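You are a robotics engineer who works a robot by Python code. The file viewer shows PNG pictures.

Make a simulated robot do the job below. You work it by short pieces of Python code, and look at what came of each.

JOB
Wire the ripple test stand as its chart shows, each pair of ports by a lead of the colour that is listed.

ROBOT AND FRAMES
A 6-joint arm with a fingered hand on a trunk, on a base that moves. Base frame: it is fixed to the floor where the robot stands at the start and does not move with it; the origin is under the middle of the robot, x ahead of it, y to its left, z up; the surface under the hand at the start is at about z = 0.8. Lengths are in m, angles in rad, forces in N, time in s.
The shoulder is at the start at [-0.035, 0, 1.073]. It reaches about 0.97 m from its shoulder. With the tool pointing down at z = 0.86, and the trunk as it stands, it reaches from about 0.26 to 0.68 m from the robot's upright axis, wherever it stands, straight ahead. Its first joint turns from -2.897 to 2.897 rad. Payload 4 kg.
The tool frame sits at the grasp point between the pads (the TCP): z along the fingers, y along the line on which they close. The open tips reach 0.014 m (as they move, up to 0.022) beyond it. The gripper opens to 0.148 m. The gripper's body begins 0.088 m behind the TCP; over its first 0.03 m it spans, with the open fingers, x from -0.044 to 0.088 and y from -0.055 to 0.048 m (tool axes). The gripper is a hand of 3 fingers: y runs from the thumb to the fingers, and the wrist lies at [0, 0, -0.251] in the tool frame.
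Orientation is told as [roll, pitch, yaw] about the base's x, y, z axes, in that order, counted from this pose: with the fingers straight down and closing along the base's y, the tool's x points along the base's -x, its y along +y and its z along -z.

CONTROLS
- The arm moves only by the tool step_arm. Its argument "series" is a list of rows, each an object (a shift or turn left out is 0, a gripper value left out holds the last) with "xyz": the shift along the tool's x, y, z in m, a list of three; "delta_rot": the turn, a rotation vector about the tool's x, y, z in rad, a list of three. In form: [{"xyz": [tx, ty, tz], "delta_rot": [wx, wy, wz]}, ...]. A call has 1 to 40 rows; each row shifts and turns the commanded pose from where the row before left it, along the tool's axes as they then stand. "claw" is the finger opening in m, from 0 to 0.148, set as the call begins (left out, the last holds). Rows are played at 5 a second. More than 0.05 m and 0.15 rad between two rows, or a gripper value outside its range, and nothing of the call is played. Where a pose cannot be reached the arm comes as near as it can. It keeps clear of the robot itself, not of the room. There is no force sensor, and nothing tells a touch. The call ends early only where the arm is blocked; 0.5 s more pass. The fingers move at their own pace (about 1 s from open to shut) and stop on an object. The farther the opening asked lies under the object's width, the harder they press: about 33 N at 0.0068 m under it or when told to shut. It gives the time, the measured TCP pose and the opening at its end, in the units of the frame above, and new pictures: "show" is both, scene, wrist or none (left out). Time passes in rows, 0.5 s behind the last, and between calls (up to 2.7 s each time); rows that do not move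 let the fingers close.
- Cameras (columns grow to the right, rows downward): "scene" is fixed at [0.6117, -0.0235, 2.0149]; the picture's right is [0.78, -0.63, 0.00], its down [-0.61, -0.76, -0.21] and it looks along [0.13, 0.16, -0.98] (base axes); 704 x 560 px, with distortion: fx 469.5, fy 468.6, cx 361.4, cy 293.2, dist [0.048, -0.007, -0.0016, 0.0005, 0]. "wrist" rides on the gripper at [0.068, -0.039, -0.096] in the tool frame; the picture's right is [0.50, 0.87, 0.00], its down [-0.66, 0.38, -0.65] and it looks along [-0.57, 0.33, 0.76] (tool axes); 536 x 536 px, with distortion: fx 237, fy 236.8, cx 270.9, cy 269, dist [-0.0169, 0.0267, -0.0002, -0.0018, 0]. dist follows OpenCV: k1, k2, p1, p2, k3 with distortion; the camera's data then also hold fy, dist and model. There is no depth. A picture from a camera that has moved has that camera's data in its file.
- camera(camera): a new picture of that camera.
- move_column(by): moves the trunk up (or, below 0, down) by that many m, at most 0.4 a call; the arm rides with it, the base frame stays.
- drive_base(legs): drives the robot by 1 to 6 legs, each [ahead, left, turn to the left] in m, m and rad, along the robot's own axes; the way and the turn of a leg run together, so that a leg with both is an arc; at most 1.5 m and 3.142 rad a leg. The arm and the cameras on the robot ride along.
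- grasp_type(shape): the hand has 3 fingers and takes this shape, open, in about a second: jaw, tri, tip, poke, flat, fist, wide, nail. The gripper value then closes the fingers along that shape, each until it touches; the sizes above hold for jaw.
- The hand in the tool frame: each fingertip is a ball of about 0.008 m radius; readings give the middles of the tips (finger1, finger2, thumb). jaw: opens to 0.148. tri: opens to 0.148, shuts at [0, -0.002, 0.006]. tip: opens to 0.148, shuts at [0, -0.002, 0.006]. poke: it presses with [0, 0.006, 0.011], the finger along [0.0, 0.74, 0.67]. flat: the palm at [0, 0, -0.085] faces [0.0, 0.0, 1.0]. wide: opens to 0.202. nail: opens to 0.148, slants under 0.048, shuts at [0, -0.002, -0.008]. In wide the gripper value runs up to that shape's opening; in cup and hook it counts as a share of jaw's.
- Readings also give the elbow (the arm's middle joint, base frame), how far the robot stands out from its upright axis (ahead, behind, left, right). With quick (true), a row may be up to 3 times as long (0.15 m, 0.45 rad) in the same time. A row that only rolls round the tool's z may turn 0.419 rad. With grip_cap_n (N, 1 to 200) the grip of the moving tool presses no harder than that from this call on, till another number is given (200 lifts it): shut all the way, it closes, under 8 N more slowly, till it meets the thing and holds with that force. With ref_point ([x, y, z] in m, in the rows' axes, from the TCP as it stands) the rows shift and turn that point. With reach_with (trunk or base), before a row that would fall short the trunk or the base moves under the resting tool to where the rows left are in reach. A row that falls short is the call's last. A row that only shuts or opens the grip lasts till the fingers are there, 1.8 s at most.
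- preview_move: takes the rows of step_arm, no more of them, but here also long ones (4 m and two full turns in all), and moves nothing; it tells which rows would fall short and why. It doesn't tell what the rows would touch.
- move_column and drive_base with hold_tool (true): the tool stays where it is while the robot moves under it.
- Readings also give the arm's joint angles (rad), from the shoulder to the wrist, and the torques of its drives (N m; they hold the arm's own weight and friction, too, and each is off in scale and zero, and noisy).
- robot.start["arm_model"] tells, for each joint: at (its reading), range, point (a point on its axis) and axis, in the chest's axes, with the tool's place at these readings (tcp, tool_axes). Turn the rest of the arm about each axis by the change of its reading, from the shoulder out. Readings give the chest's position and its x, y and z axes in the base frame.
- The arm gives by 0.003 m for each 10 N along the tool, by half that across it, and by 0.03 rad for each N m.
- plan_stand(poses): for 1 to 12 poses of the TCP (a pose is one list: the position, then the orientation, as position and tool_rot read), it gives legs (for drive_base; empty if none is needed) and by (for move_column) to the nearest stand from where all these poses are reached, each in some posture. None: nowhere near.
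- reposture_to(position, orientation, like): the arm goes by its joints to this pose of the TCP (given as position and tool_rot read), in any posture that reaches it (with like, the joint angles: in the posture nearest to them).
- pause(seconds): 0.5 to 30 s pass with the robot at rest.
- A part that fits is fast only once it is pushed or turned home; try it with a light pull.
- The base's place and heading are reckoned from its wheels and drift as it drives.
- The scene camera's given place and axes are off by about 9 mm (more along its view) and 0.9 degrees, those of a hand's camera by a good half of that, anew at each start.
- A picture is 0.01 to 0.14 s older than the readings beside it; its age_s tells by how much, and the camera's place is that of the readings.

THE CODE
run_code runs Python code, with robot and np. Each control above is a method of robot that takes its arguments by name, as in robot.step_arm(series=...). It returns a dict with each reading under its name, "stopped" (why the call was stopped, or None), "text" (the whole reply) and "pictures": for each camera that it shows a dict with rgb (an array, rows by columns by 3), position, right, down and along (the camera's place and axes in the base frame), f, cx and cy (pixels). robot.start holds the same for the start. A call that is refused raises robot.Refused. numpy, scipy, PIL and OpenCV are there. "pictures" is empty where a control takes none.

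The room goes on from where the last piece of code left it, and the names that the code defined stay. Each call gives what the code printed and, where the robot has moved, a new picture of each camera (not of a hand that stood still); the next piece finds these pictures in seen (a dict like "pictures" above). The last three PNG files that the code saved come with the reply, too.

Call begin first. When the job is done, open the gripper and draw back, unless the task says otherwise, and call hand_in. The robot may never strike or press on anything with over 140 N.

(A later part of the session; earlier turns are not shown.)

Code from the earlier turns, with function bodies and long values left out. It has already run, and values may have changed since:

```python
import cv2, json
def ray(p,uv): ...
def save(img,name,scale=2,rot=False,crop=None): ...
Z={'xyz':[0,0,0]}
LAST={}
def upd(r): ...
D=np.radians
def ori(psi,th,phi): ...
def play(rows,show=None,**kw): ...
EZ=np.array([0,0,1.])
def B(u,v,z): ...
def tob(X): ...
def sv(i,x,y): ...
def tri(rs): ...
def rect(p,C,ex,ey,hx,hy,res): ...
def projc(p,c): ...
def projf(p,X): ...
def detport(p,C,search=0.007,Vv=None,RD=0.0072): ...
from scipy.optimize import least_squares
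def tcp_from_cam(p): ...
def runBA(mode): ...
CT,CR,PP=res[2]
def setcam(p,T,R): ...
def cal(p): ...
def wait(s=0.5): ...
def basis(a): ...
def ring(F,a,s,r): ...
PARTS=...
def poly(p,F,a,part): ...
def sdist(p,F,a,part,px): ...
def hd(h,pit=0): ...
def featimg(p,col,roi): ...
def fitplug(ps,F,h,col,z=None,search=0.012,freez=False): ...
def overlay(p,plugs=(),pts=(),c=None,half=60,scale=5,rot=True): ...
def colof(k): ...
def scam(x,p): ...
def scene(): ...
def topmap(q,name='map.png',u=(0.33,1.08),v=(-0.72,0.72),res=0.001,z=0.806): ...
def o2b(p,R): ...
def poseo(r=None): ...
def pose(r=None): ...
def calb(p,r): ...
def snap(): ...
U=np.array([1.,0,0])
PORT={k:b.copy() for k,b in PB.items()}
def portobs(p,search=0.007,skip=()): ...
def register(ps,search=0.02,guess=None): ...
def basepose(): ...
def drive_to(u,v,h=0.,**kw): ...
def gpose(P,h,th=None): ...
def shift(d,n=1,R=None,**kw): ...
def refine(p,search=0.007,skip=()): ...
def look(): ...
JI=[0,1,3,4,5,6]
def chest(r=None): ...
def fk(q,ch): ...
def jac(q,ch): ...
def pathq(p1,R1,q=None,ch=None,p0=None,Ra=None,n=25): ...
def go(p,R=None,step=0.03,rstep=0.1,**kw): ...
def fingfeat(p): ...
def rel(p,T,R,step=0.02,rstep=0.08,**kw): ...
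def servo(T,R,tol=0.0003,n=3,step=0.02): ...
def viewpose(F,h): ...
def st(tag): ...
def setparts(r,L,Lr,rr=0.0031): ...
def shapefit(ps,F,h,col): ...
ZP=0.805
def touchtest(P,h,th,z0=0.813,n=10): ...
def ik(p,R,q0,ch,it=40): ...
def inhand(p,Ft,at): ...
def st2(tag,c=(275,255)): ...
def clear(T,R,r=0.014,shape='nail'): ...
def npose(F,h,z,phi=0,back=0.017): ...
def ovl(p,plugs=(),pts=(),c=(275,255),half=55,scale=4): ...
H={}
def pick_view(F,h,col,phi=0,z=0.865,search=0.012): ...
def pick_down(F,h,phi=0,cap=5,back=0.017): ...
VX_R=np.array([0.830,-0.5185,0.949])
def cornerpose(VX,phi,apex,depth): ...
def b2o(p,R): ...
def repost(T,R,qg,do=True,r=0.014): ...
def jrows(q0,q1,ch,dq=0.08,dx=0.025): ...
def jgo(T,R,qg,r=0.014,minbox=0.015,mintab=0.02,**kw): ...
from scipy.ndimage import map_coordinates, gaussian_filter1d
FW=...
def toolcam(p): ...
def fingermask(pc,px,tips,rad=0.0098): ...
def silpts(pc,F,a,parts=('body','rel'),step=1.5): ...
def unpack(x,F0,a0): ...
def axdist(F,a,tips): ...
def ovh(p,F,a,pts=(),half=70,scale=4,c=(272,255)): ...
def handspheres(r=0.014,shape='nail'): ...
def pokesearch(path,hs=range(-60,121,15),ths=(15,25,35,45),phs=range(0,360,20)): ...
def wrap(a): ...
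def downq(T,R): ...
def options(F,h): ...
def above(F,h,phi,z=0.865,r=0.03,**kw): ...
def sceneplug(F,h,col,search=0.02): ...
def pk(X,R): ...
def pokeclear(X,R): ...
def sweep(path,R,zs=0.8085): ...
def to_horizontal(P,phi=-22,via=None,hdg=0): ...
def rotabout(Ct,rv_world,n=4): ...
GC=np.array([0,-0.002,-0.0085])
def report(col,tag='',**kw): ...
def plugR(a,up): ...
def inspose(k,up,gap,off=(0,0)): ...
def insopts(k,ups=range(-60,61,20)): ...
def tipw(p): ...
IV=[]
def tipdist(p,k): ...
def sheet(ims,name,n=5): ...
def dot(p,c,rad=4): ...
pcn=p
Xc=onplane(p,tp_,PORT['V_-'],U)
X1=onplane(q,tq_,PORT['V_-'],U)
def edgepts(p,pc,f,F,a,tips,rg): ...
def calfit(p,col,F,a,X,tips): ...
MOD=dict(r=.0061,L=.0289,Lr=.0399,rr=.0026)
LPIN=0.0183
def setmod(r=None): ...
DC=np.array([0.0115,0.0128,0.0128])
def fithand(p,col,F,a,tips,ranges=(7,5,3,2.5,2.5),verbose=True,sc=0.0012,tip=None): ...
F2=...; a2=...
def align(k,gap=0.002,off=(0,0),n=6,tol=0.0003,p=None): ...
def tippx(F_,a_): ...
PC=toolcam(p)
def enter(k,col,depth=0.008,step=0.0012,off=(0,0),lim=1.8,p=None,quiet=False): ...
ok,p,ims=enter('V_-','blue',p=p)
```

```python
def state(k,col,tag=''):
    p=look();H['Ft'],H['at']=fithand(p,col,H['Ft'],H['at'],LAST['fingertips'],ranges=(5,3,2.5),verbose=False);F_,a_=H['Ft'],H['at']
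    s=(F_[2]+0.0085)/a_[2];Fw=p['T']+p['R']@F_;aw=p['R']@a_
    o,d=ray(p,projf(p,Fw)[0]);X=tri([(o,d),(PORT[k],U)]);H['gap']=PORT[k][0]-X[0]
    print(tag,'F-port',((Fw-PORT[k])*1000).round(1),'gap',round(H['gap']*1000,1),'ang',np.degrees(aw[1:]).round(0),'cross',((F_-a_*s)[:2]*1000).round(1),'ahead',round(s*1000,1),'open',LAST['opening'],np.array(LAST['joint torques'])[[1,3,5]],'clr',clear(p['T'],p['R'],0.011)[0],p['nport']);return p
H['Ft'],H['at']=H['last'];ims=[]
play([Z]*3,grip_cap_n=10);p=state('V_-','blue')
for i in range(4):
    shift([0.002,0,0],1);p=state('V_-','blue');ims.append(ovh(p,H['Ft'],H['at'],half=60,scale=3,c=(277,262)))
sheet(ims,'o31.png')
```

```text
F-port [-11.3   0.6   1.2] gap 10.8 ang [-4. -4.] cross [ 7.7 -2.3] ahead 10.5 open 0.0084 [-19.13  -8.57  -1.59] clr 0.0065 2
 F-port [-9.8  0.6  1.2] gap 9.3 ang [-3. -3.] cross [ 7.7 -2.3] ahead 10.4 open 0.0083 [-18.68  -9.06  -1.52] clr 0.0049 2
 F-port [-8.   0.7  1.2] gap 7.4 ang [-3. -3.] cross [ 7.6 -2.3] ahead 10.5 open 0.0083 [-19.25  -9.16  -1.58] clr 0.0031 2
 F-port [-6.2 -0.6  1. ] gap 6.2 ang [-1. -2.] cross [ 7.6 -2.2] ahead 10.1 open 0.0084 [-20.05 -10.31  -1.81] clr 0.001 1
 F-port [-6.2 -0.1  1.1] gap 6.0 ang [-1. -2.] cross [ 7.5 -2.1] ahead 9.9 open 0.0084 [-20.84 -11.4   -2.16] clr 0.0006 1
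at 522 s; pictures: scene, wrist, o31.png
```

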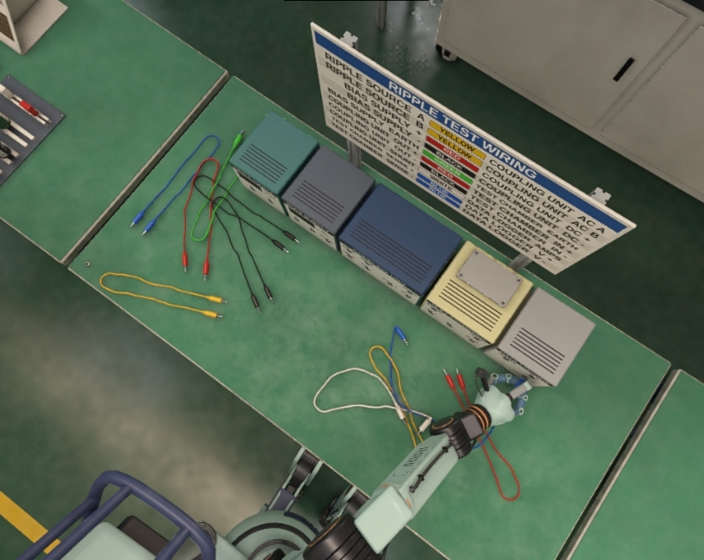

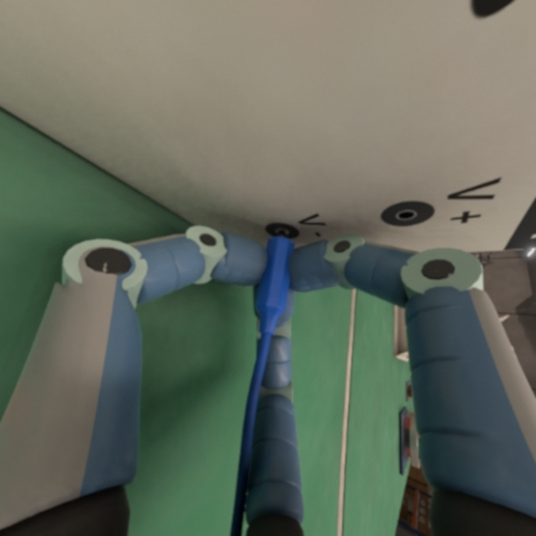

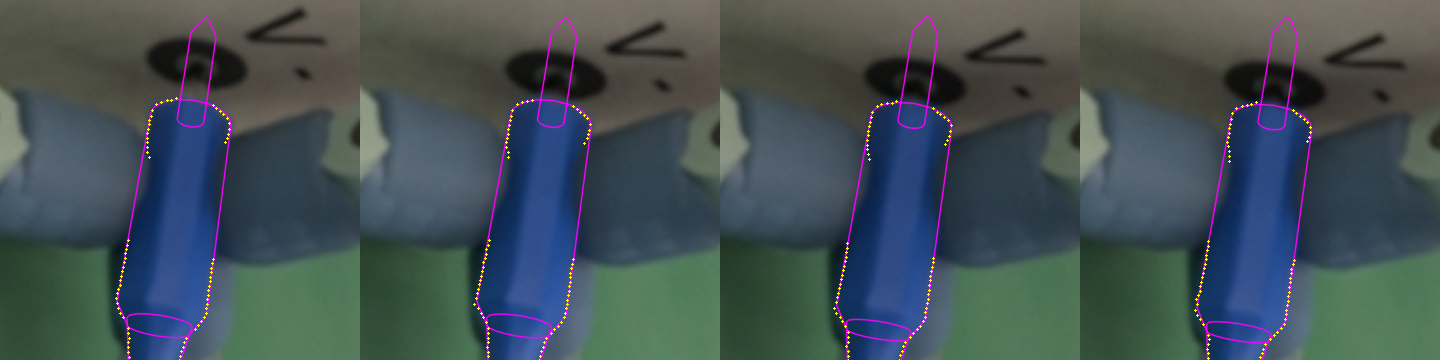

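```python
def portfit(p,k,col,g0,verbose=True):
    # plug standing in port k: fit its gap and lean in the bench frame
    pc=toolcam(p);f=p['rgb'].astype(float)@np.array(FW[col]);x=np.array([g0,0,0.]);setmod()
    def pl(x):
        a=np.array([1,x[1],x[2]]);a/=np.linalg.norm(a);return p['R'].T@(PORT[k]-a*x[0]-p['T']),p['R'].T@a
    for rg in(8,5,3,2.5):
        E,nP=edgepts(p,pc,f,*pl(x),LAST['fingertips'],rg)
        if len(E)<8: return None
        rf=lambda x:np.r_[np.minimum(sdist(pc,*pl(x),'body',E),sdist(pc,*pl(x),'rel',E))/(0.5+0.1*rg),x[1:]/0.05]
        h_=np.array([1e-4,3e-3,3e-3]);s=least_squares(rf,x,loss='cauchy',x_scale=h_*5,jac=lambda x:np.array([(rf(x+d)-rf(x-d))/(2*d.sum()) for d in np.diag(h_)]).T,max_nfev=12);x=s.x
    H['E']=E;H['Ft'],H['at']=pl(x);H['gap']=x[0]
    if verbose: print(k,'gap',round(x[0]*1000,1),'lean',np.degrees(x[1:]).round(1),'n',len(E),'/',nP,'mad',round(np.median(np.abs(s.fun[:len(E)]))*0.75,2),'ports',p['nport'])
    return x
shift([-0.0028,0,0],1);play([Z]*2,claw=0.022);shift([-0.008,0,0],2);p=look();portfit(p,'V_-','blue',0.006);ims=[ovh(p,H['Ft'],H['at'],half=60,scale=3,c=(277,250))]
def axpose(k,d,th=74,hdg=0,phi=30):
    R=ori(hdg,th,phi);return PORT[k]-[d,0,0]-R@np.array([0,0,-0.0085]),R
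T,R=axpose('V_-',H['gap']+0.023);print(clear(T,R,0.019),pathq(T,R))
rel(p,T,R,0.004,0.05);p=servo(T,R,tol=0.0005,n=3);portfit(p,'V_-','blue',H['gap']);ims.append(ovh(p,H['Ft'],H['at'],half=60,scale=3,c=(277,250)));print(H['Ft'],H['at'])
sheet(ims,'o32.png')
```

```text
V_- gap 6.8 lean [-0.6 -0.6] n 126 / 126 mad 0.21 ports 2
(np.float64(0.0126), 2, np.float64(0.017), 8) (array([ 0.4543,  0.3681,  0.    ,  1.8365, -0.7176, -0.7335,  1.6055]), np.float64(0.7118971897662874), np.float64(6.936727909973936e-07), np.float64(0.3848985154250467))
V_- gap 5.9 lean [2.2 1.6] n 94 / 94 mad 0.26 ports 1
[0.0051 0.0042 0.0159] [0.2802 0.1208 0.9523]
at 528 s; pictures: scene, wrist, o32.png
```

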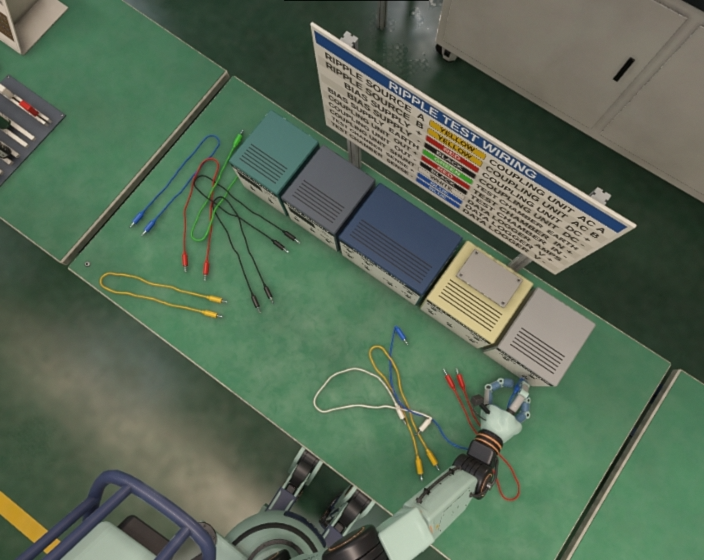

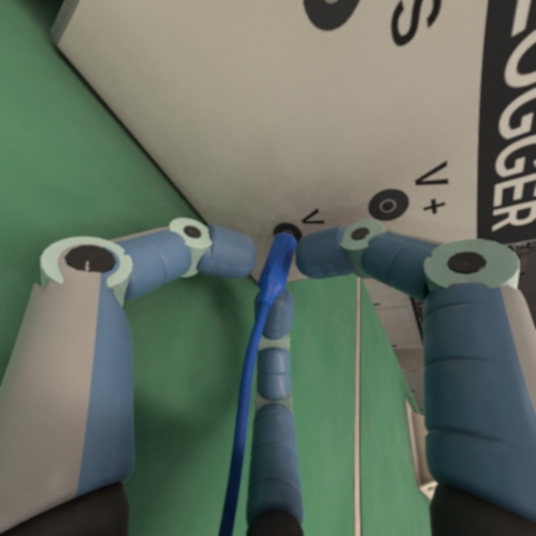

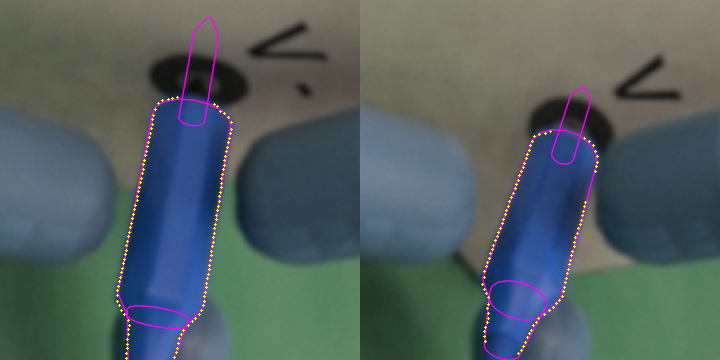

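```python
play([Z]*4,claw=0.0,grip_cap_n=15);p=look();portfit(p,'V_-','blue',H['gap']);u0=p['T'][0];ims=[];tq0=np.array(LAST['joint torques'])
def force(tq0):
    J=jac(np.array(LAST['joint angles']),chest())[2][:3].T;d=(np.array(LAST['joint torques'])-tq0)[JI];w=np.array([.2,.3,.2,.1,.06,.05])*1.0+.05
    return np.linalg.lstsq(J/w[:,None],d/w,rcond=None)[0]
for i in range(7):
    shift([0.002,0,0],1);p=look();portfit(p,'V_-','blue',H['gap']);print('    moved',round((p['T'][0]-u0)*1000,1),'cmd',2*i+2,'F',force(tq0).round(1),LAST['opening']);ims.append(ovh(p,H['Ft'],H['at'],half=40,scale=4,c=(280,255)))
    if 0.002*(i+1)-(p['T'][0]-u0)>0.006: break
sheet(ims,'o33.png',4)
```

```text
V_- gap 6.7 lean [-0.6 -3.8] n 49 / 54 mad 0.66 ports 1
V_- gap 7.0 lean [-0.2 -4. ] n 51 / 55 mad 0.54 ports 1
    moved -0.0 cmd 2 F [ 4.8 -0.3  0.5] 0.0095
V_- gap 7.3 lean [-1.4 -5.5] n 49 / 52 mad 0.54 ports 1
    moved 0.3 cmd 4 F [ 9.2 -0.5  0. ] 0.0097
V_- gap 7.0 lean [-2. -6.] n 46 / 52 mad 0.54 ports 1
    moved 1.9 cmd 6 F [11.6 -0.9 -0.9] 0.0101
V_- gap 5.7 lean [-1.1 -4.5] n 49 / 53 mad 0.49 ports 1
    moved 2.4 cmd 8 F [12.5 -1.4 -0.8] 0.0104
V_- gap 3.1 lean [-1.1 -4.2] n 51 / 54 mad 0.42 ports 1
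    moved 4.9 cmd 10 F [12.2 -0.7 -1.2] 0.011
V_- gap 0.5 lean [ 1.7 -3. ] n 48 / 54 mad 0.62 ports 1
    moved 7.0 cmd 12 F [13.4 -1.6 -0.3] 0.0109
V_- gap 1.1 lean [-1.6 -6.1] n 49 / 56 mad 0.54 ports 1
    moved 8.0 cmd 14 F [18.4 -1.8 -0. ] 0.0111
at 533 s; pictures: scene, wrist, o33.png
```

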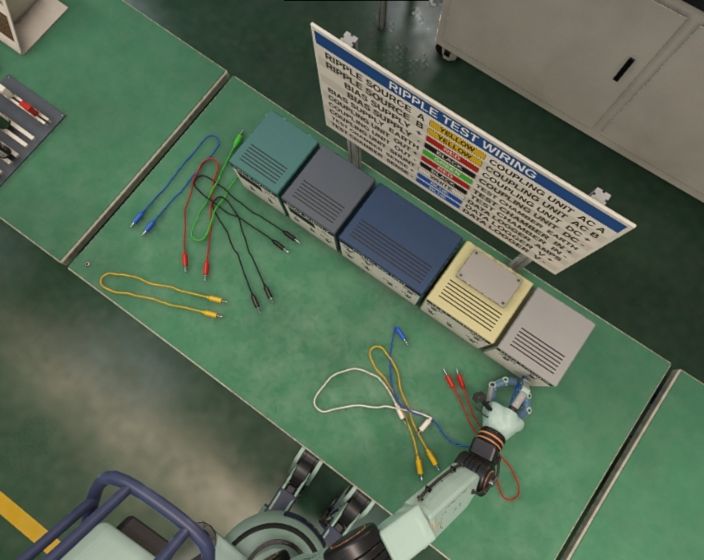

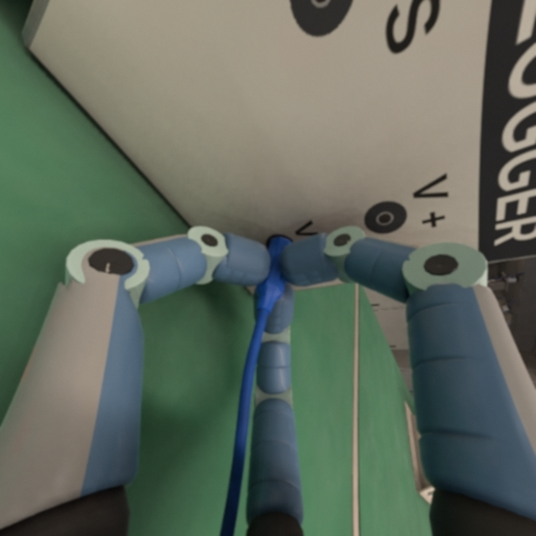

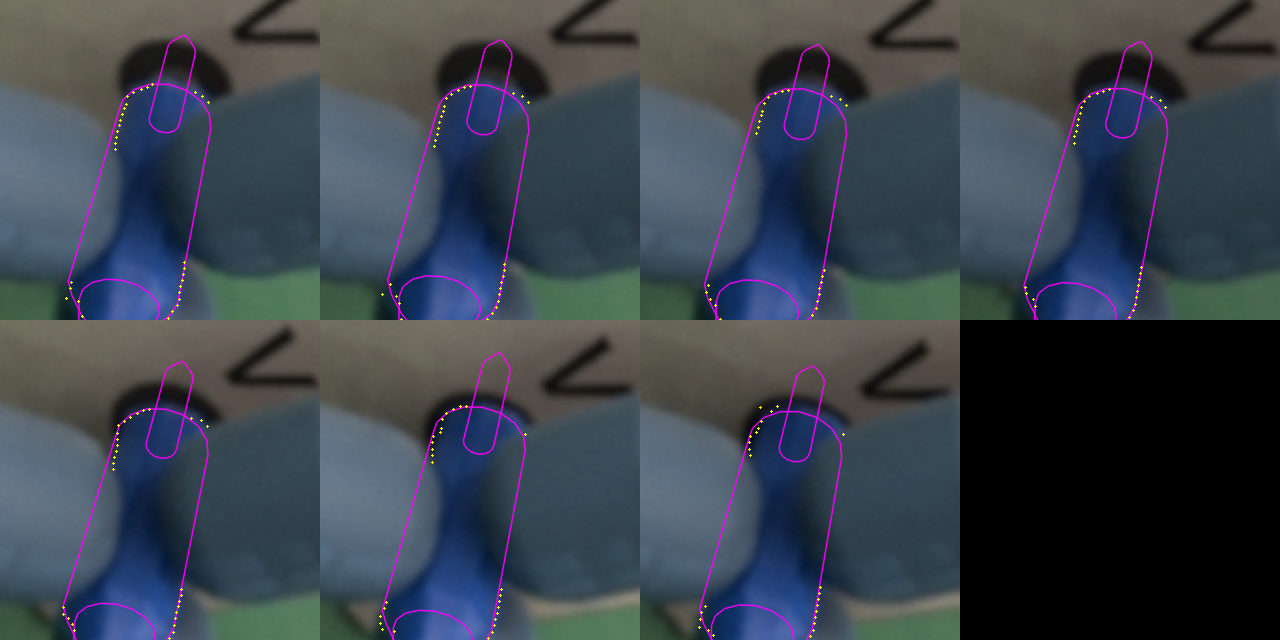

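```python
shift([0.002,0,0],1);p=look();print(round((p['T'][0]-u0)*1000,1),force(tq0).round(1))
for d in(-0.006,-0.003,-0.002):
    shift([d,0,0],2);p=look();print(round((p['T'][0]-u0)*1000,1),force(tq0).round(1))
play([Z]*2,claw=0.026);shift([-0.012,0,0],3);shift([-0.012,0,0.004],3);p=look();portfit(p,'V_-','blue',0.0);ims=[ovh(p,H['Ft'],H['at'],half=50,scale=5,c=(280,230)),ovl(p,half=50,scale=5,c=(280,230))]
sheet(ims,'o34.png')
```

```text
8.5 [18.1 -3.4  1.1]
7.6 [ 6.4 -0.2  0.4]
7.1 [-1.1 -0.9  1. ]
6.7 [-1.1 -0.2  0.1]
V_- gap -2.8 lean [7.1 2.8] n 74 / 78 mad 0.35 ports 1
at 538 s; pictures: scene, wrist, o34.png
```

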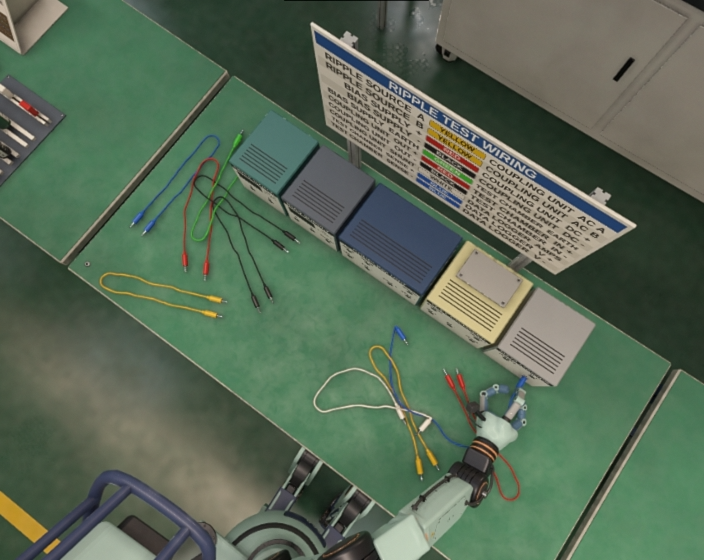

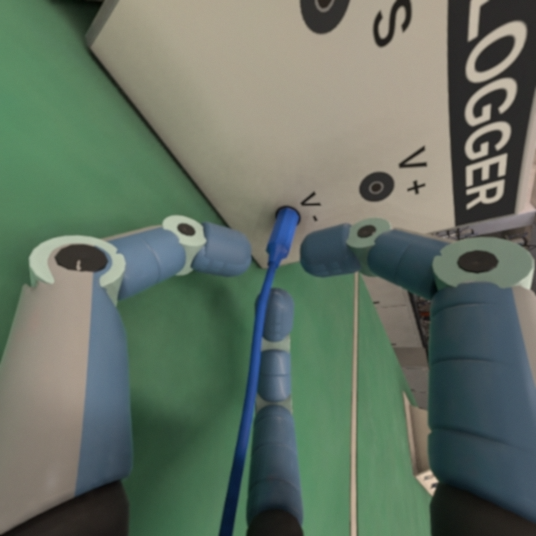

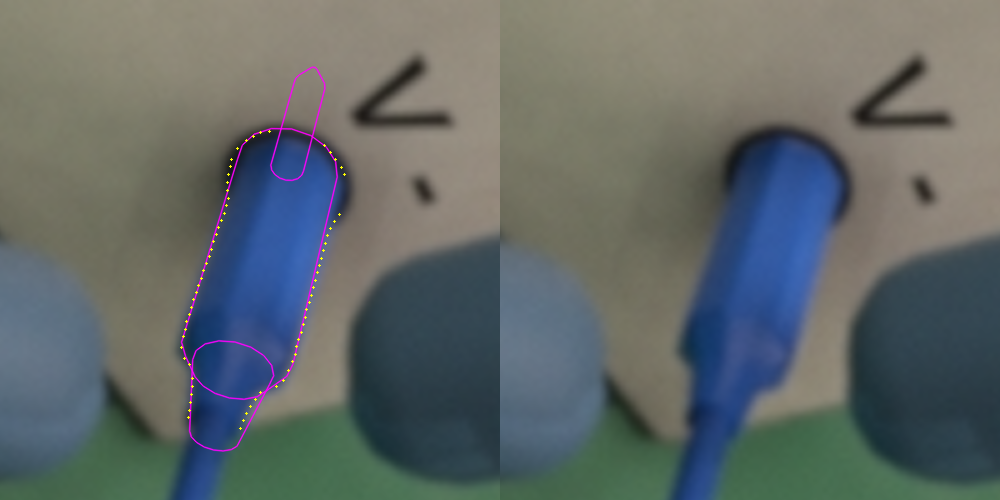

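```python
DONE={'V_-':'blue'}
def retreat():
    play([Z],claw=0.030);shift([-0.02,0,0.03],3);shift([-0.02,0,0.06],3)
def to_vertical(P,j7=None):
    q=np.array(LAST['joint angles']);T=np.array(P,float);R=ori(0,0,30);q1,e=downq(T,R)
    q1[6]=q[6] if j7 is None else j7
    R=fk(q1,chest())[1];hh=np.degrees(np.arctan2(R[1,0],R[0,0]));return jgo(T,ori(hh,0,0),q1,r=0.023,minbox=0.005)
def footprint(im,F,h,phi,u,v,res,colr):
    T,R=npose(F,h,0.8,phi)
    for az in(30,150,270):
        e=R@np.array([np.cos(D(az)),np.sin(D(az)),0]);t=np.cross(EZ,e)
        Q=[T+e*r_+t*w for r_,w in[(.017,.006),(.017,-.006),(.022,-.008),(.052,-.008),(.052,.008),(.022,.008)]]
        cv2.polylines(im,[np.array([[(v[1]-X[1])/res,(u[1]-X[0])/res] for X in Q]).round().astype(np.int32)],True,colr,1,cv2.LINE_AA)
def plugmap(q,F,h,phis=(0,60),half=0.09,res=0.0004):
    C=F-0.017*hd(h);u=(C[0]-half,C[0]+half);v=(C[1]-half,C[1]+half);im=topmap(q,None,u,v,res)
    for ph,c in zip(phis,[(255,0,255),(0,255,255),(255,255,255),(0,0,0)]): footprint(im,F,h,ph,u,v,res,c)
    return im
def survey(F,h,col,search=0.012,z=0.90):
    C=F-0.017*hd(h);P=np.array([min(C[0]-0.03,0.72),C[1],z]);R=ori(0,0,150);q,e=downq(P,R)
    jgo(P,R,q,r=0.08 if False else 0.023,minbox=0.005);play([Z]*3,claw=0.10);p=look();F,h,e=fitplug(p,F,h,col,search=search);print('survey',F,round(h,1),round(e,3),p['nport']);play([Z]*3,claw=0.03);return F,h,p
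retreat();to_vertical([0.62,-0.42,0.95])
F,h=sceneplug([0.742,-0.195],-113,'blue');options(F,h)
q=scene();save(np.hstack([topmap(q,None,v=(-0.72,0.0),u=(0.40,0.85),res=0.001),plugmap(q,F,h)]),'m8.png',1)
```

```text
scene [ 0.7445 -0.1908  0.805 ] -107 0.18
0 clear 0.0228 16 J7 -2.66 J4 0.87 err 0.0
60 clear -0.0256 42 J7 2.57 J4 0.79 err 0.0
180 clear 0.0242 4 J7 0.47 J4 0.79 err 0.0
240 clear 0.0228 10 J7 -0.56 J4 0.87 err 0.0
at 547 s; pictures: scene, wrist, m8.png
```

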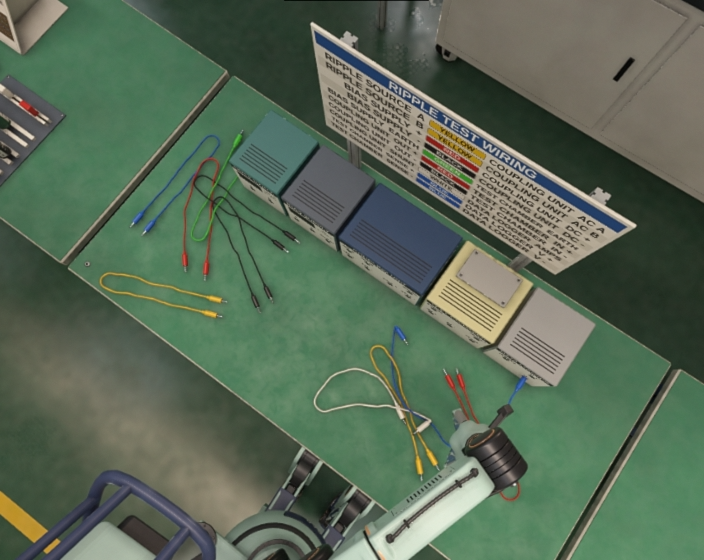

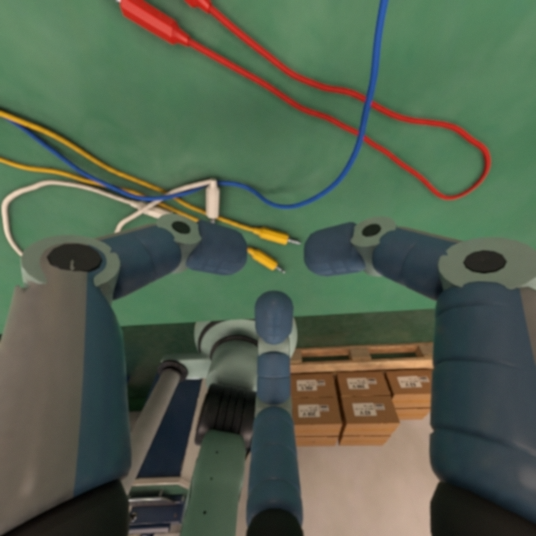

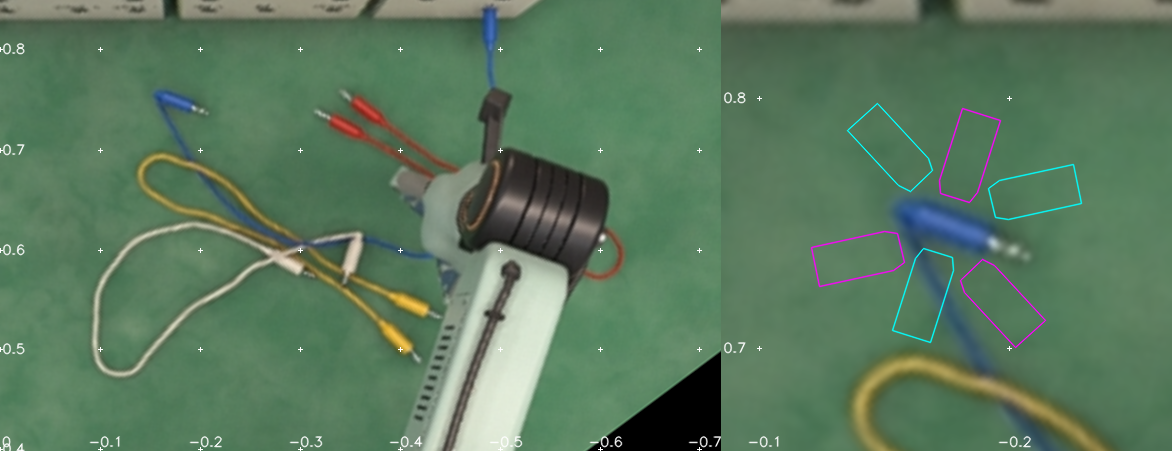

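```python
def pokepath(path,th=20,hdg=0,ph=240,zs=0.8085):
    R=ori(hdg,th,ph);print('poke clear',[pokeclear([*x,0.809],R) for x in path])
    assert min(pokeclear([*x,0.809],R)[0] for x in path)>0.003
    if LAST['shape']!='poke': upd(robot.grasp_type(shape='poke'))
    T=pk([*path[0],0.875],R);q0,e=downq(T,ori(hdg,0,ph));jgo(T,R,q0,minbox=-0.01);sweep(path,R,zs);shift([-0.01,0,0.03],2)
def nail_again(P=None):
    T,R=pose()
    if clear(T,R,0.085,'jaw')[0]<0.012: go([min(T[0],0.70),T[1],max(T[2],0.89)],R)
    assert clear(*pose(),0.085,'jaw')[0]>0.008
    upd(robot.grasp_type(shape='nail'));play([Z]*4,claw=0.030)
def away(P=(0.50,-0.55,0.98)): to_vertical(P)
pokepath([(0.722,-0.187),(0.735,-0.125)],th=15,ph=200)
T,R=pose();go([0.62,-0.05,0.93],R);nail_again()
F,h=sceneplug(F,h,'blue');options(F,h)
q=scene();save(plugmap(q,F,h),'m9.png',1)
```

```text
poke clear [(np.float64(0.0702), np.float64(0.0257)), (np.float64(0.0572), np.float64(0.0257))]
scene [ 0.7683 -0.14    0.805 ] -38 0.52
0 clear -0.0253 42 J7 2.47 J4 0.75 err 0.0
60 clear -0.002 42 J7 1.44 J4 0.66 err 0.0
180 clear 0.0069 10 J7 -0.66 J4 0.66 err 0.0
240 clear 0.0308 25 J7 -1.71 J4 0.75 err 0.0
at 571 s; pictures: scene, wrist, m9.png
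```

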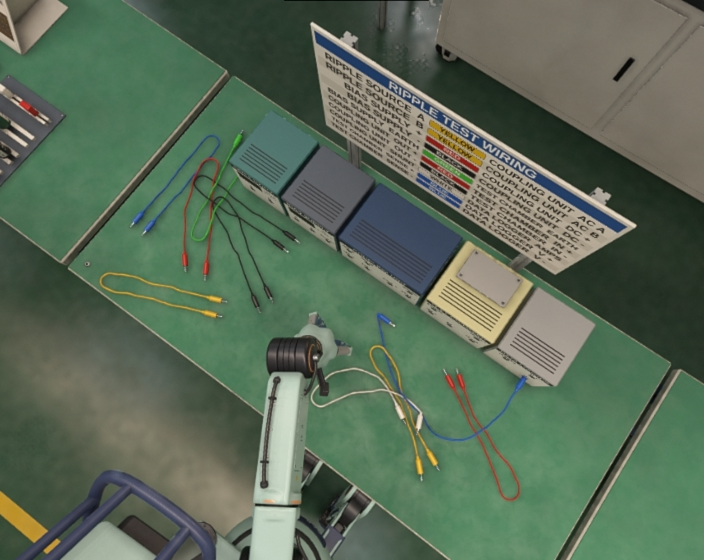

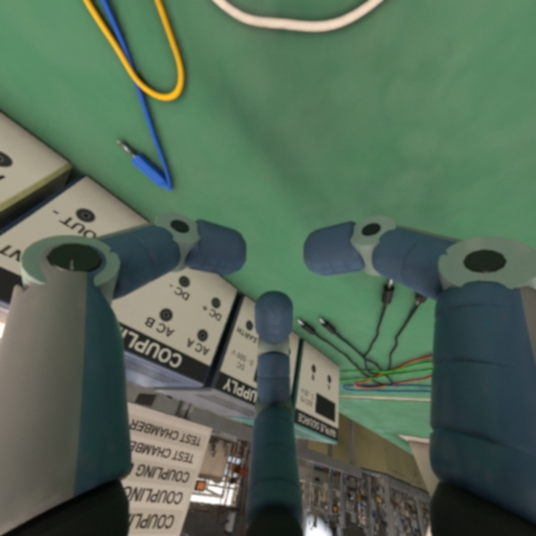

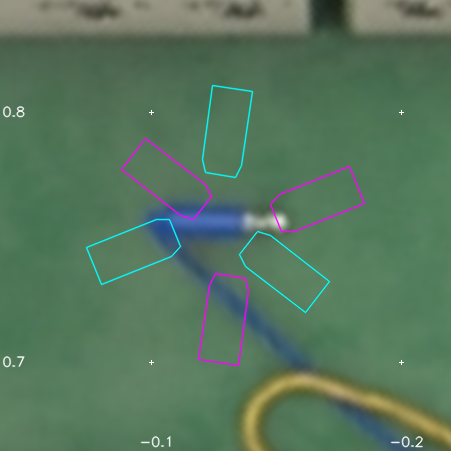

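```python
def findplug(q,C,col,rad=0.025,res=0.001):
    # best plug pose of that colour near body centre C, any heading
    C=np.array([C[0],C[1],ZP]);uv=projf(q,C)[0].astype(int);roi=np.zeros(q['rgb'].shape[:2],bool);roi[max(uv[1]-50,0):uv[1]+50,max(uv[0]-50,0):uv[0]+50]=True
    fi=dict(q);fi['rgb']=np.clip(featimg(q,col,roi),0,1).astype(np.float32);best=None
    gx,gy=np.meshgrid(np.arange(-.028,.0281,res),np.arange(-.012,.0121,res));s=gx-0.018
    T=(((s<0)&(s>-.031)&(abs(gy)<.0065))|((s<0)&(s>-.041)&(abs(gy)<.004))).astype(np.float32)
    for hh in range(-180,180,6):
        a=hd(hh);e=np.cross(EZ,a);m=int(rad/res);im=rect(fi,C,a,e,.028+m*res,.012+m*res,res);sc=cv2.matchTemplate(im,T,cv2.TM_CCOEFF);j,i=np.unravel_index(sc.argmax(),sc.shape)
        if best is None or sc.max()>best[0]: best=(sc.max(),C+a*((i-m)*res+0.018)+e*(j-m)*res,hh)
    F,h,e=fitplug(q,best[1],best[2],col,search=0);print('found',F,round(h),round(e,2));return F,h
pokepath([(0.773,-0.107),(0.70,-0.110)],th=25,ph=220)
T,R=pose();go([0.62,0.02,0.93],R);nail_again()
q=scene();F,h=findplug(q,[0.715,-0.125],'blue');options(F,h);save(plugmap(q,F,h),'m10.png',1)
```

```text
poke clear [(np.float64(0.0418), np.float64(0.0173)), (np.float64(0.1148), np.float64(0.0173))]
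found [ 0.6768 -0.1346  0.805 ] -112 0.2
0 clear 0.0905 16 J7 -2.43 J4 1.21 err 0.0
60 clear 0.0431 42 J7 2.79 J4 1.16 err 0.0
180 clear 0.0879 4 J7 0.69 J4 1.16 err 0.0
240 clear 0.0905 10 J7 -0.34 J4 1.21 err 0.0
at 587 s; pictures: scene, wrist, m10.png
```

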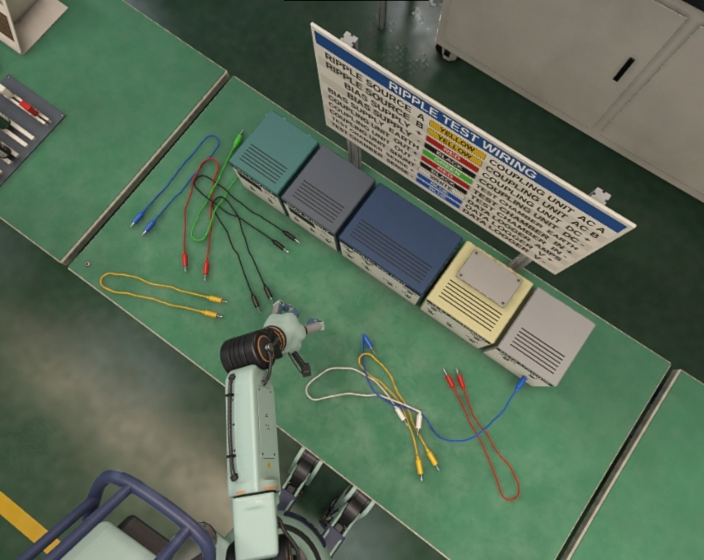

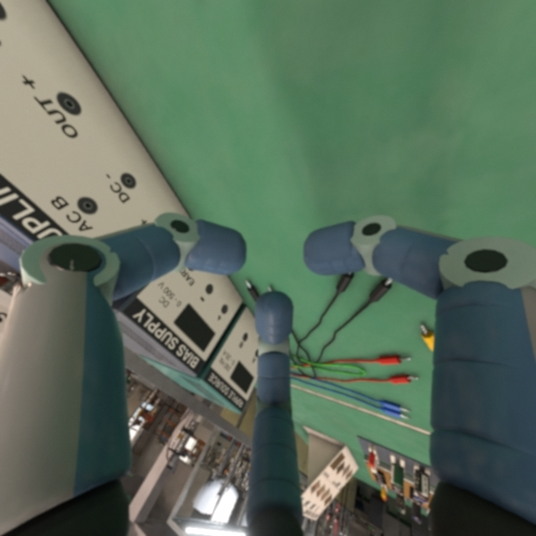

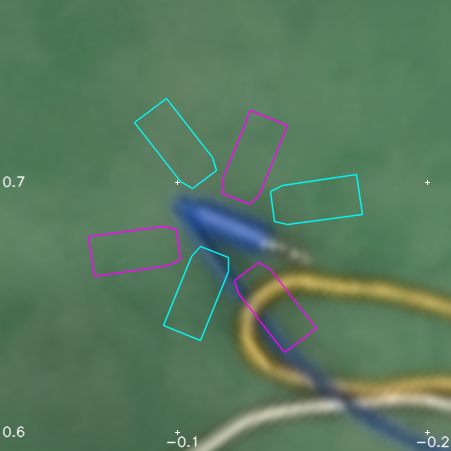

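```python
pokepath([(0.680,-0.182),(0.638,-0.192)],th=10,ph=220)
T,R=pose();go([0.64,-0.02,0.89],R)
q=scene();F,h=findplug(q,[0.68,-0.12],'blue');save(plugmap(q,F,h,()),'m11.png',1)
```

```text
poke clear [(np.float64(0.1201), np.float64(0.0297)), (np.float64(0.1621), np.float64(0.0297))]
goto err [ 0.0002  0.0002 -0.0033] 0.002
found [ 0.6772 -0.1323  0.805 ] -111 0.2
at 599 s; pictures: scene, wrist, m11.png
```

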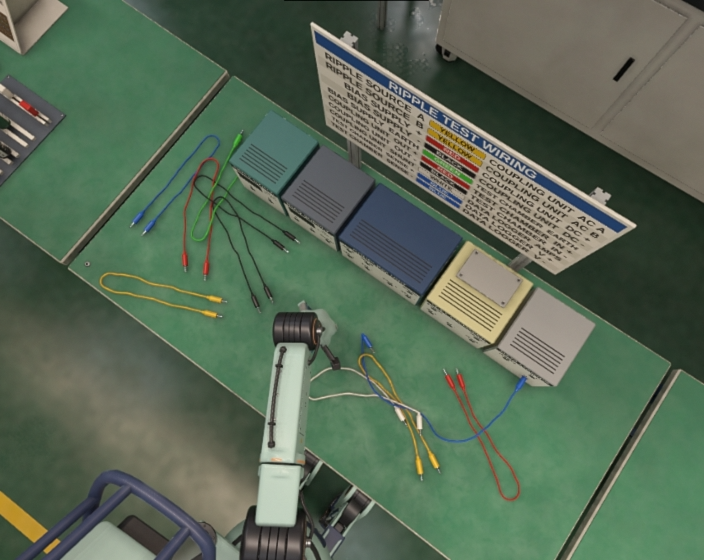

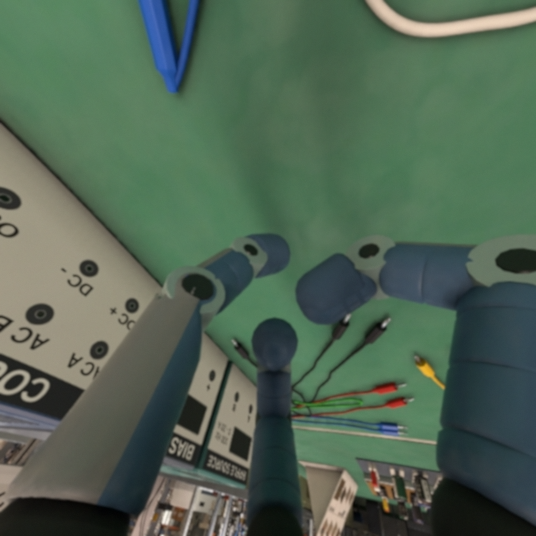

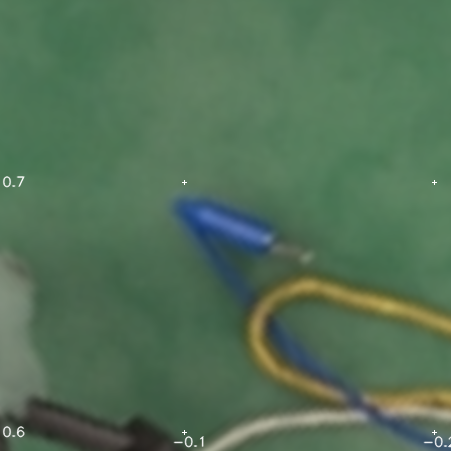

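```python
R=ori(0,5,240);go(pk([0.662,-0.143,0.85],R),R);p=look();rel(p,pk([0.6625,-0.143,0.822],R),R);p=look();o1=ovl(p,c=(272,250),half=70,scale=3)
rel(p,pk([0.6625,-0.143,0.811],R),R,0.005);ims=[o1]
for d in([0.008,0,-0.0025],[0.022,0.002,0],[0.02,0.008,0],[0.015,0.015,0]):
    shift(d,3);ims.append(ovl(look(),c=(272,250),half=70,scale=3))
shift([-0.003,-0.003,0.04],2);T,R=pose();go([0.62,0.02,0.90],R)
q=scene();F,h=findplug(q,[0.715,-0.115],'blue');options(F,h);sheet(ims[:4]+[cv2.resize(plugmap(q,F,h),(420,420))],'m12.png')
```

```text
found [ 0.7257 -0.1042  0.805 ] -18 0.17
0 clear 0.0193 42 J7 2.2 J4 1.02 err 0.0
60 clear 0.0547 4 J7 1.17 J4 0.98 err 0.0
180 clear 0.0547 10 J7 -0.92 J4 0.98 err 0.0
240 clear 0.0746 16 J7 -1.98 J4 1.02 err 0.0
at 609 s; pictures: scene, wrist
```

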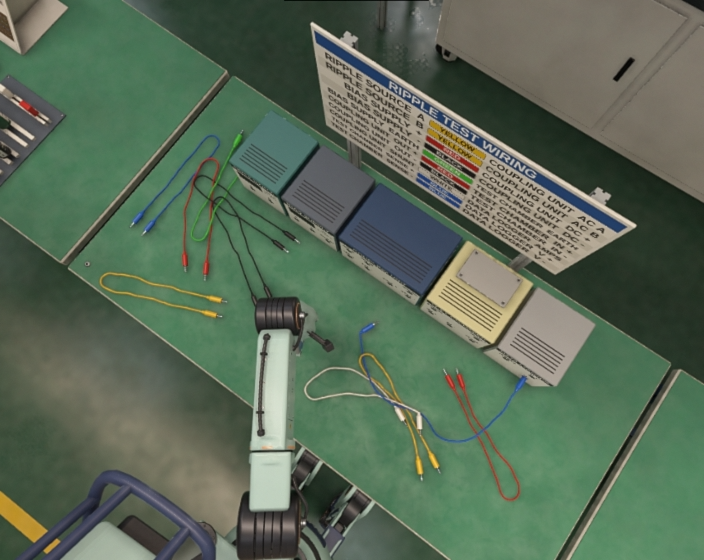

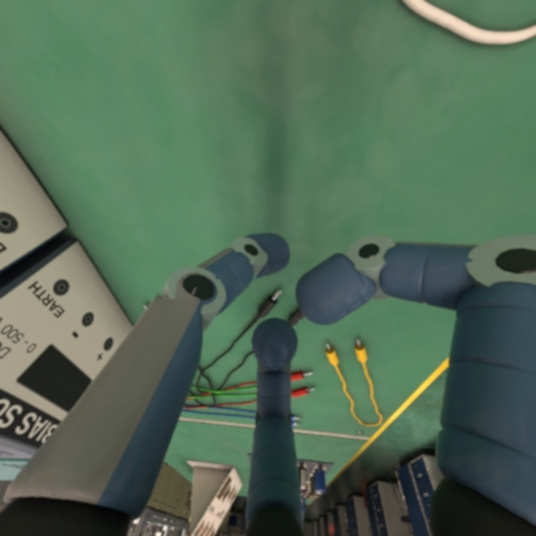

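```python
def do_pick(F,h,col,phi=0,back=0.017):
    if LAST['shape']!='nail': nail_again()
    setparts(.0063,.030,.0405,.0029)
    above(F,h,phi,claw=0.030)
    T,R=npose(F,h,0.865,phi);p=look();F,h,e=fitplug(p,F,h,col,search=0.012);print('plug',F,round(h,1),'res',round(e,3),'ports',p['nport'],'clear',clear(*npose(F,h,0.80,phi),0.023)[0])
    o=[ovl(p,[(F,hd(h))],c=projf(p,F-0.012*hd(h))[0],scale=3)];H['F']=F;H['h']=h;H['o']=o
    assert e<0.2 and clear(*npose(F,h,0.80,phi),0.023)[0]>0.002
    o+=[cv2.resize(x,(330,330)) for x in pick_down(F,h,phi,back=back)]
    assert LAST['opening']>0.009,'missed'
    return o
def rep(col,tag='',ranges=(7,5,3,2.5,2.5),tip=None,p=None):
    p=p or look();H['Ft'],H['at']=fithand(p,col,H['Ft'],H['at'],LAST['fingertips'],ranges=ranges,verbose=False,tip=tip);F_,a_=H['Ft'],H['at']
    s=(F_[2]+0.0085)/max(a_[2],0.3);H['beta']=np.degrees(np.arccos(a_[2]));H['ahead']=s
    print(tag,'F',(F_*1e3).round(1),'beta',round(H['beta']),'az',round(np.degrees(np.arctan2(a_[1],a_[0]))),'cross',((F_-a_*s)[:2]*1000).round(1),'ahead',round(s*1000,1),'mad',round(H['mad'],2),round(H['frac'],2),'open',LAST['opening'],'ports',p['nport']);return p
def do_pivot(col,VX,roll,apex=(-0.0135,-0.004),depth=0.018,tilt=16,mirror=False):
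    go(*cornerpose(VX,roll,apex,-0.035),0.02)
    p=servo(*cornerpose(VX,roll,apex,-0.008),tol=0.0006,n=3);assert LAST['opening']>0.006
    for d in np.linspace(0,depth,6):
        T,R=cornerpose(VX,roll,apex,d);e=T-p['T'];e[1:]*=0.8;shift(e,2,R=p['R']);p=look()
    print('apex',(p['R'].T@(VX-p['T'])*1e3).round(1))
    H['at']=np.array([.72,-.12,.68]);H['Ft']=np.array([0.015,-0.0055,0.005])
    if mirror: H['at']=MIR@H['at'];H['Ft']=MIR@H['Ft']
    p=rep(col,'piv1',p=p,ranges=(9,7,5,3,2.5));ims=[ovh(p,H['Ft'],H['at'],half=66,scale=3,c=(275,258))]
    if tilt:
        a0=np.array([.98,-.19,0]);a0=MIR@a0 if mirror else a0
        rotabout(GC,pose()[1]@np.cross([0,0,1],a0)*D(tilt),6);p=rep(col,'piv2')
    shift([-0.02,0,0],4);shift([-0.03,0,0.01],3);p=rep(col,'free');ims.append(ovh(p,H['Ft'],H['at'],half=66,scale=3,c=(275,258)))
    return ims
MIR=np.array([[.5,np.sqrt(.75),0],[np.sqrt(.75),-.5,0],[0,0,1]])
def pad(ims):
    hh=max(i.shape[0] for i in ims);return [np.pad(i,((0,hh-i.shape[0]),(0,0),(0,0))) for i in ims]
o=do_pick(F,h,'blue',0)
shift([0,0,0.03],3)
to_horizontal([0.73,-0.45,0.97],via=[0.63,-0.28,0.93])
o+=do_pivot('blue',VX_R,-22)
save(np.hstack(pad(o)),'o35.png',1)
```

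```text
plug [ 0.723  -0.1071  0.805 ] -21.6 res 0.174 ports 0 clear 0.021
down [0.0008 0.0005 0.001 ] [ 0.0164 -0.0047 -0.0055]
held 0.01 [[0.0071, 0.0039, -0.0083], [-0.0073, 0.0041, -0.0082], [-0.0006, -0.0199, -0.0083]]
apex [-13.6  -3.5 -19.2]
piv1 F [16.3 -7.3  4.9] beta 45 az -2 cross [ 3.  -6.9] ahead 18.9 mad 0.2 1.0 open 0.0101 ports 0
piv2 F [14.2 -6.3  7.3] beta 36 az 1 cross [ 3.  -6.5] ahead 19.4 mad 0.25 1.0 open 0.0096 ports 0
free F [14.5 -6.3  6.9] beta 35 az 2 cross [ 3.7 -6.6] ahead 18.8 mad 0.28 1.0 open 0.0095 ports 0
at 651 s; pictures: scene, wrist, o35.png
```

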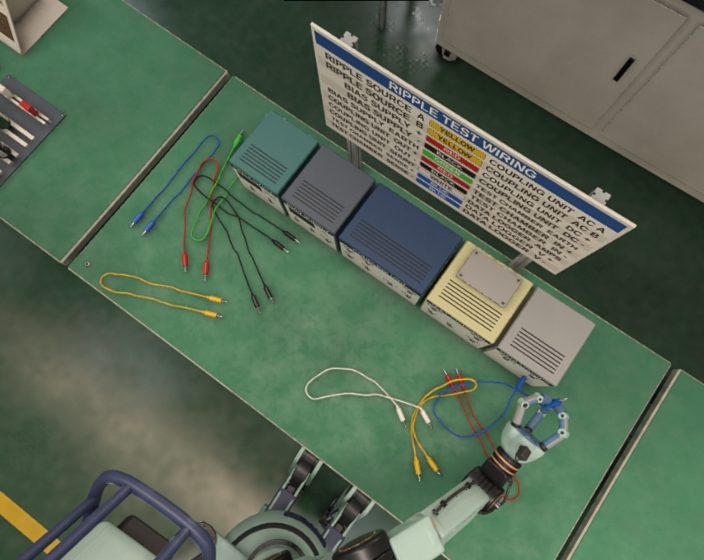

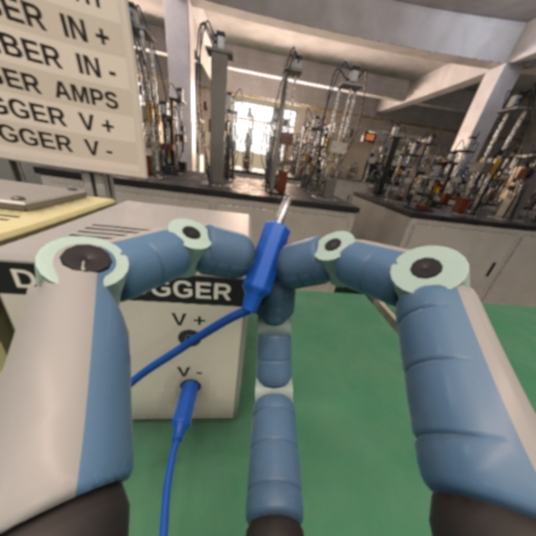

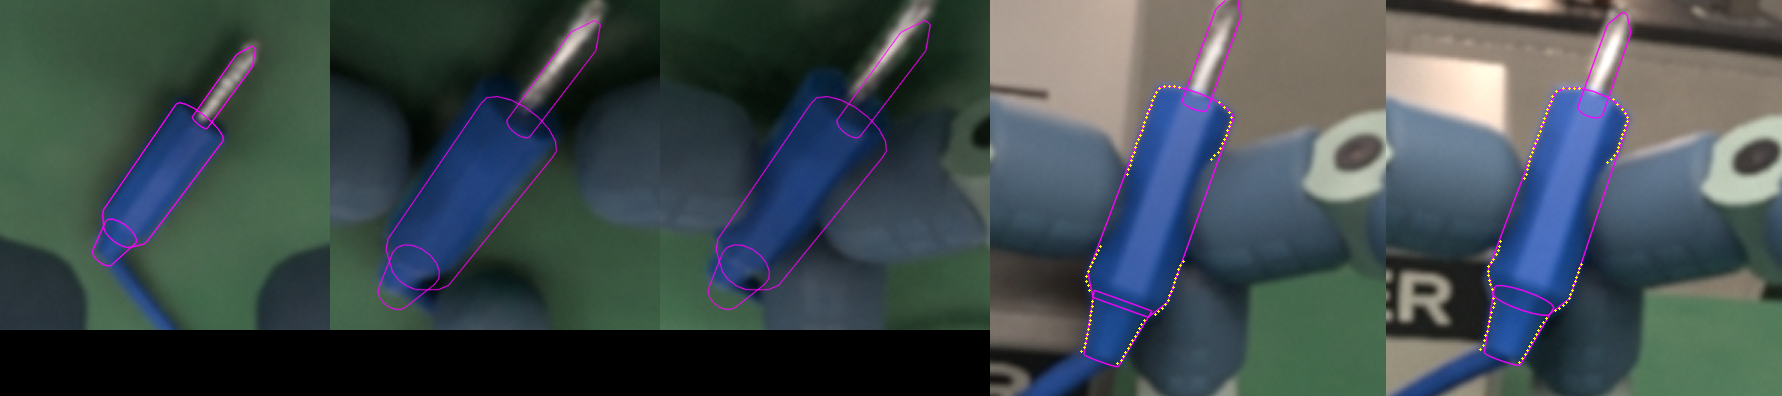

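```python
def choose_up(k):
    best=None;ch=chest();q0=np.array(LAST['joint angles'])
    for up in range(-10,56,5):
        T,R=inspose(k,up,0.0);c=clear(T,R,0.013)
        for j5 in(-0.8,0,0.8):
            q,e=ik(T,R,[q0[0],0.3,0,1.8,j5,-0.5,1.05-j5],ch)
            if e<1e-3 and q[5]<0 and abs(q[4])<2.2 and abs(q[6])<2.8:
                sc=min((c[2]-0.006)/0.012,(-q[5]-0.1)/0.25,1.0)-abs(up-22)/300
                if best is None or sc>best[0]: best=(sc,up,q,c[2])
                break
    print('up',best[1],best[2][4:].round(2),'tab',best[3]);return best[1],best[2]
def measure_tip(k,col,up):
    T,R=inspose(k,up,0.0);cam=T+R@CT;d=PORT[k]-cam;d/=np.linalg.norm(d);side=np.cross(U,d);side/=np.linalg.norm(side)
    X=PORT[k]+side*0.0056;d=X-(cam+side*0.0056);d/=np.linalg.norm(d);tipT=X-d*0.005/d[0]
    for i in range(3):
        p=look();e=tipT-(p['T']+p['R']@(H['Ft']+LPIN*H['at']))
        if np.linalg.norm(e)<0.0008: break
        shift(e,1+int(np.linalg.norm(e)/0.005),R=p['R'])
    else: p=look()
    F1,a1=fithand(p,col,H['Ft'],H['at'],LAST['fingertips'],ranges=(4,2.5),verbose=False);c=projf(PC,F1+LPIN*a1)[0];d_,s_=dot(p,c+[0,-1],3)
    H['Ft'],H['at']=F1,a1;print('glint-model',(d_-c).round(1),'strength',round(s_,1));good=s_>5
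    rep(col,'tip',ranges=(2.5,2.5),tip=d_ if good else None,p=p);H['glint']=d_
    im=ovl(p,half=30,scale=5,c=c+[0,12]);x0,y0=int(c[0]-30),int(c[1]+12-30);cv2.circle(im,(int((d_[0]-x0)*5),int((d_[1]-y0)*5)),12,(0,255,0),1)
    return im
def do_enter(k,col,depth=0.0065):
    up,q=choose_up(k);H['up']=up
    T,R=inspose(k,up,0.035);jgo(T+[0,0,0.025],R,q,mintab=0.008);p=rep(col,'near')
    rel(p,*inspose(k,up,0.013),0.01);ims=[measure_tip(k,col,up)]
    return ims+try_enter(k,col,depth)
def try_enter(k,col,depth=0.0065,off=(0,0)):
    p=align(k,off=off,n=5);ok,p,im=enter(k,col,depth=depth,p=p,off=off,quiet=True);Fi,ai=H['last']
    e=p['T']+p['R']@(H['Ft']+LPIN*H['at'])-PORT[k];H['depth']=e[0];H['p']=p;print('enter ok' if ok else 'resisted','at',(e*1e3).round(1),'steps',len(im))
    idx=sorted(set([0,min(1,len(im)-1),min(2,len(im)-1),len(im)-1]));return [im[i] for i in idx]
ims=do_enter('SEN-','blue');sheet(ims,'o36.png',6)
```

```text
up 30 [ 0.98 -0.41  0.12] tab 0.0187
Traceback (most recent call last):
  File "code73", line 35, in <module>
    ims=do_enter('SEN-','blue');sheet(ims,'o36.png',6)
  File "code73", line 28, in do_enter
    T,R=inspose(k,up,0.035);jgo(T+[0,0,0.025],R,q,mintab=0.008);p=rep(col,'near')
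                            ~~~^^^^^^^^^^^^^^^^^^^^^^^^^^^^^^^^
  File "code38", line 14, in jgo
    assert cl[:,0].min()>minbox and cl[:,2].min()>mintab,(cl[:,0].min(),cl[:,2].min())
           ^^^^^^^^^^^^^^^^^^^^^^^^^^^^^^^^^^^^^^^^^^^^^
AssertionError: (np.float64(0.0093), np.float64(0.041))
at 651 s; pictures: none, as the robot has not moved
```

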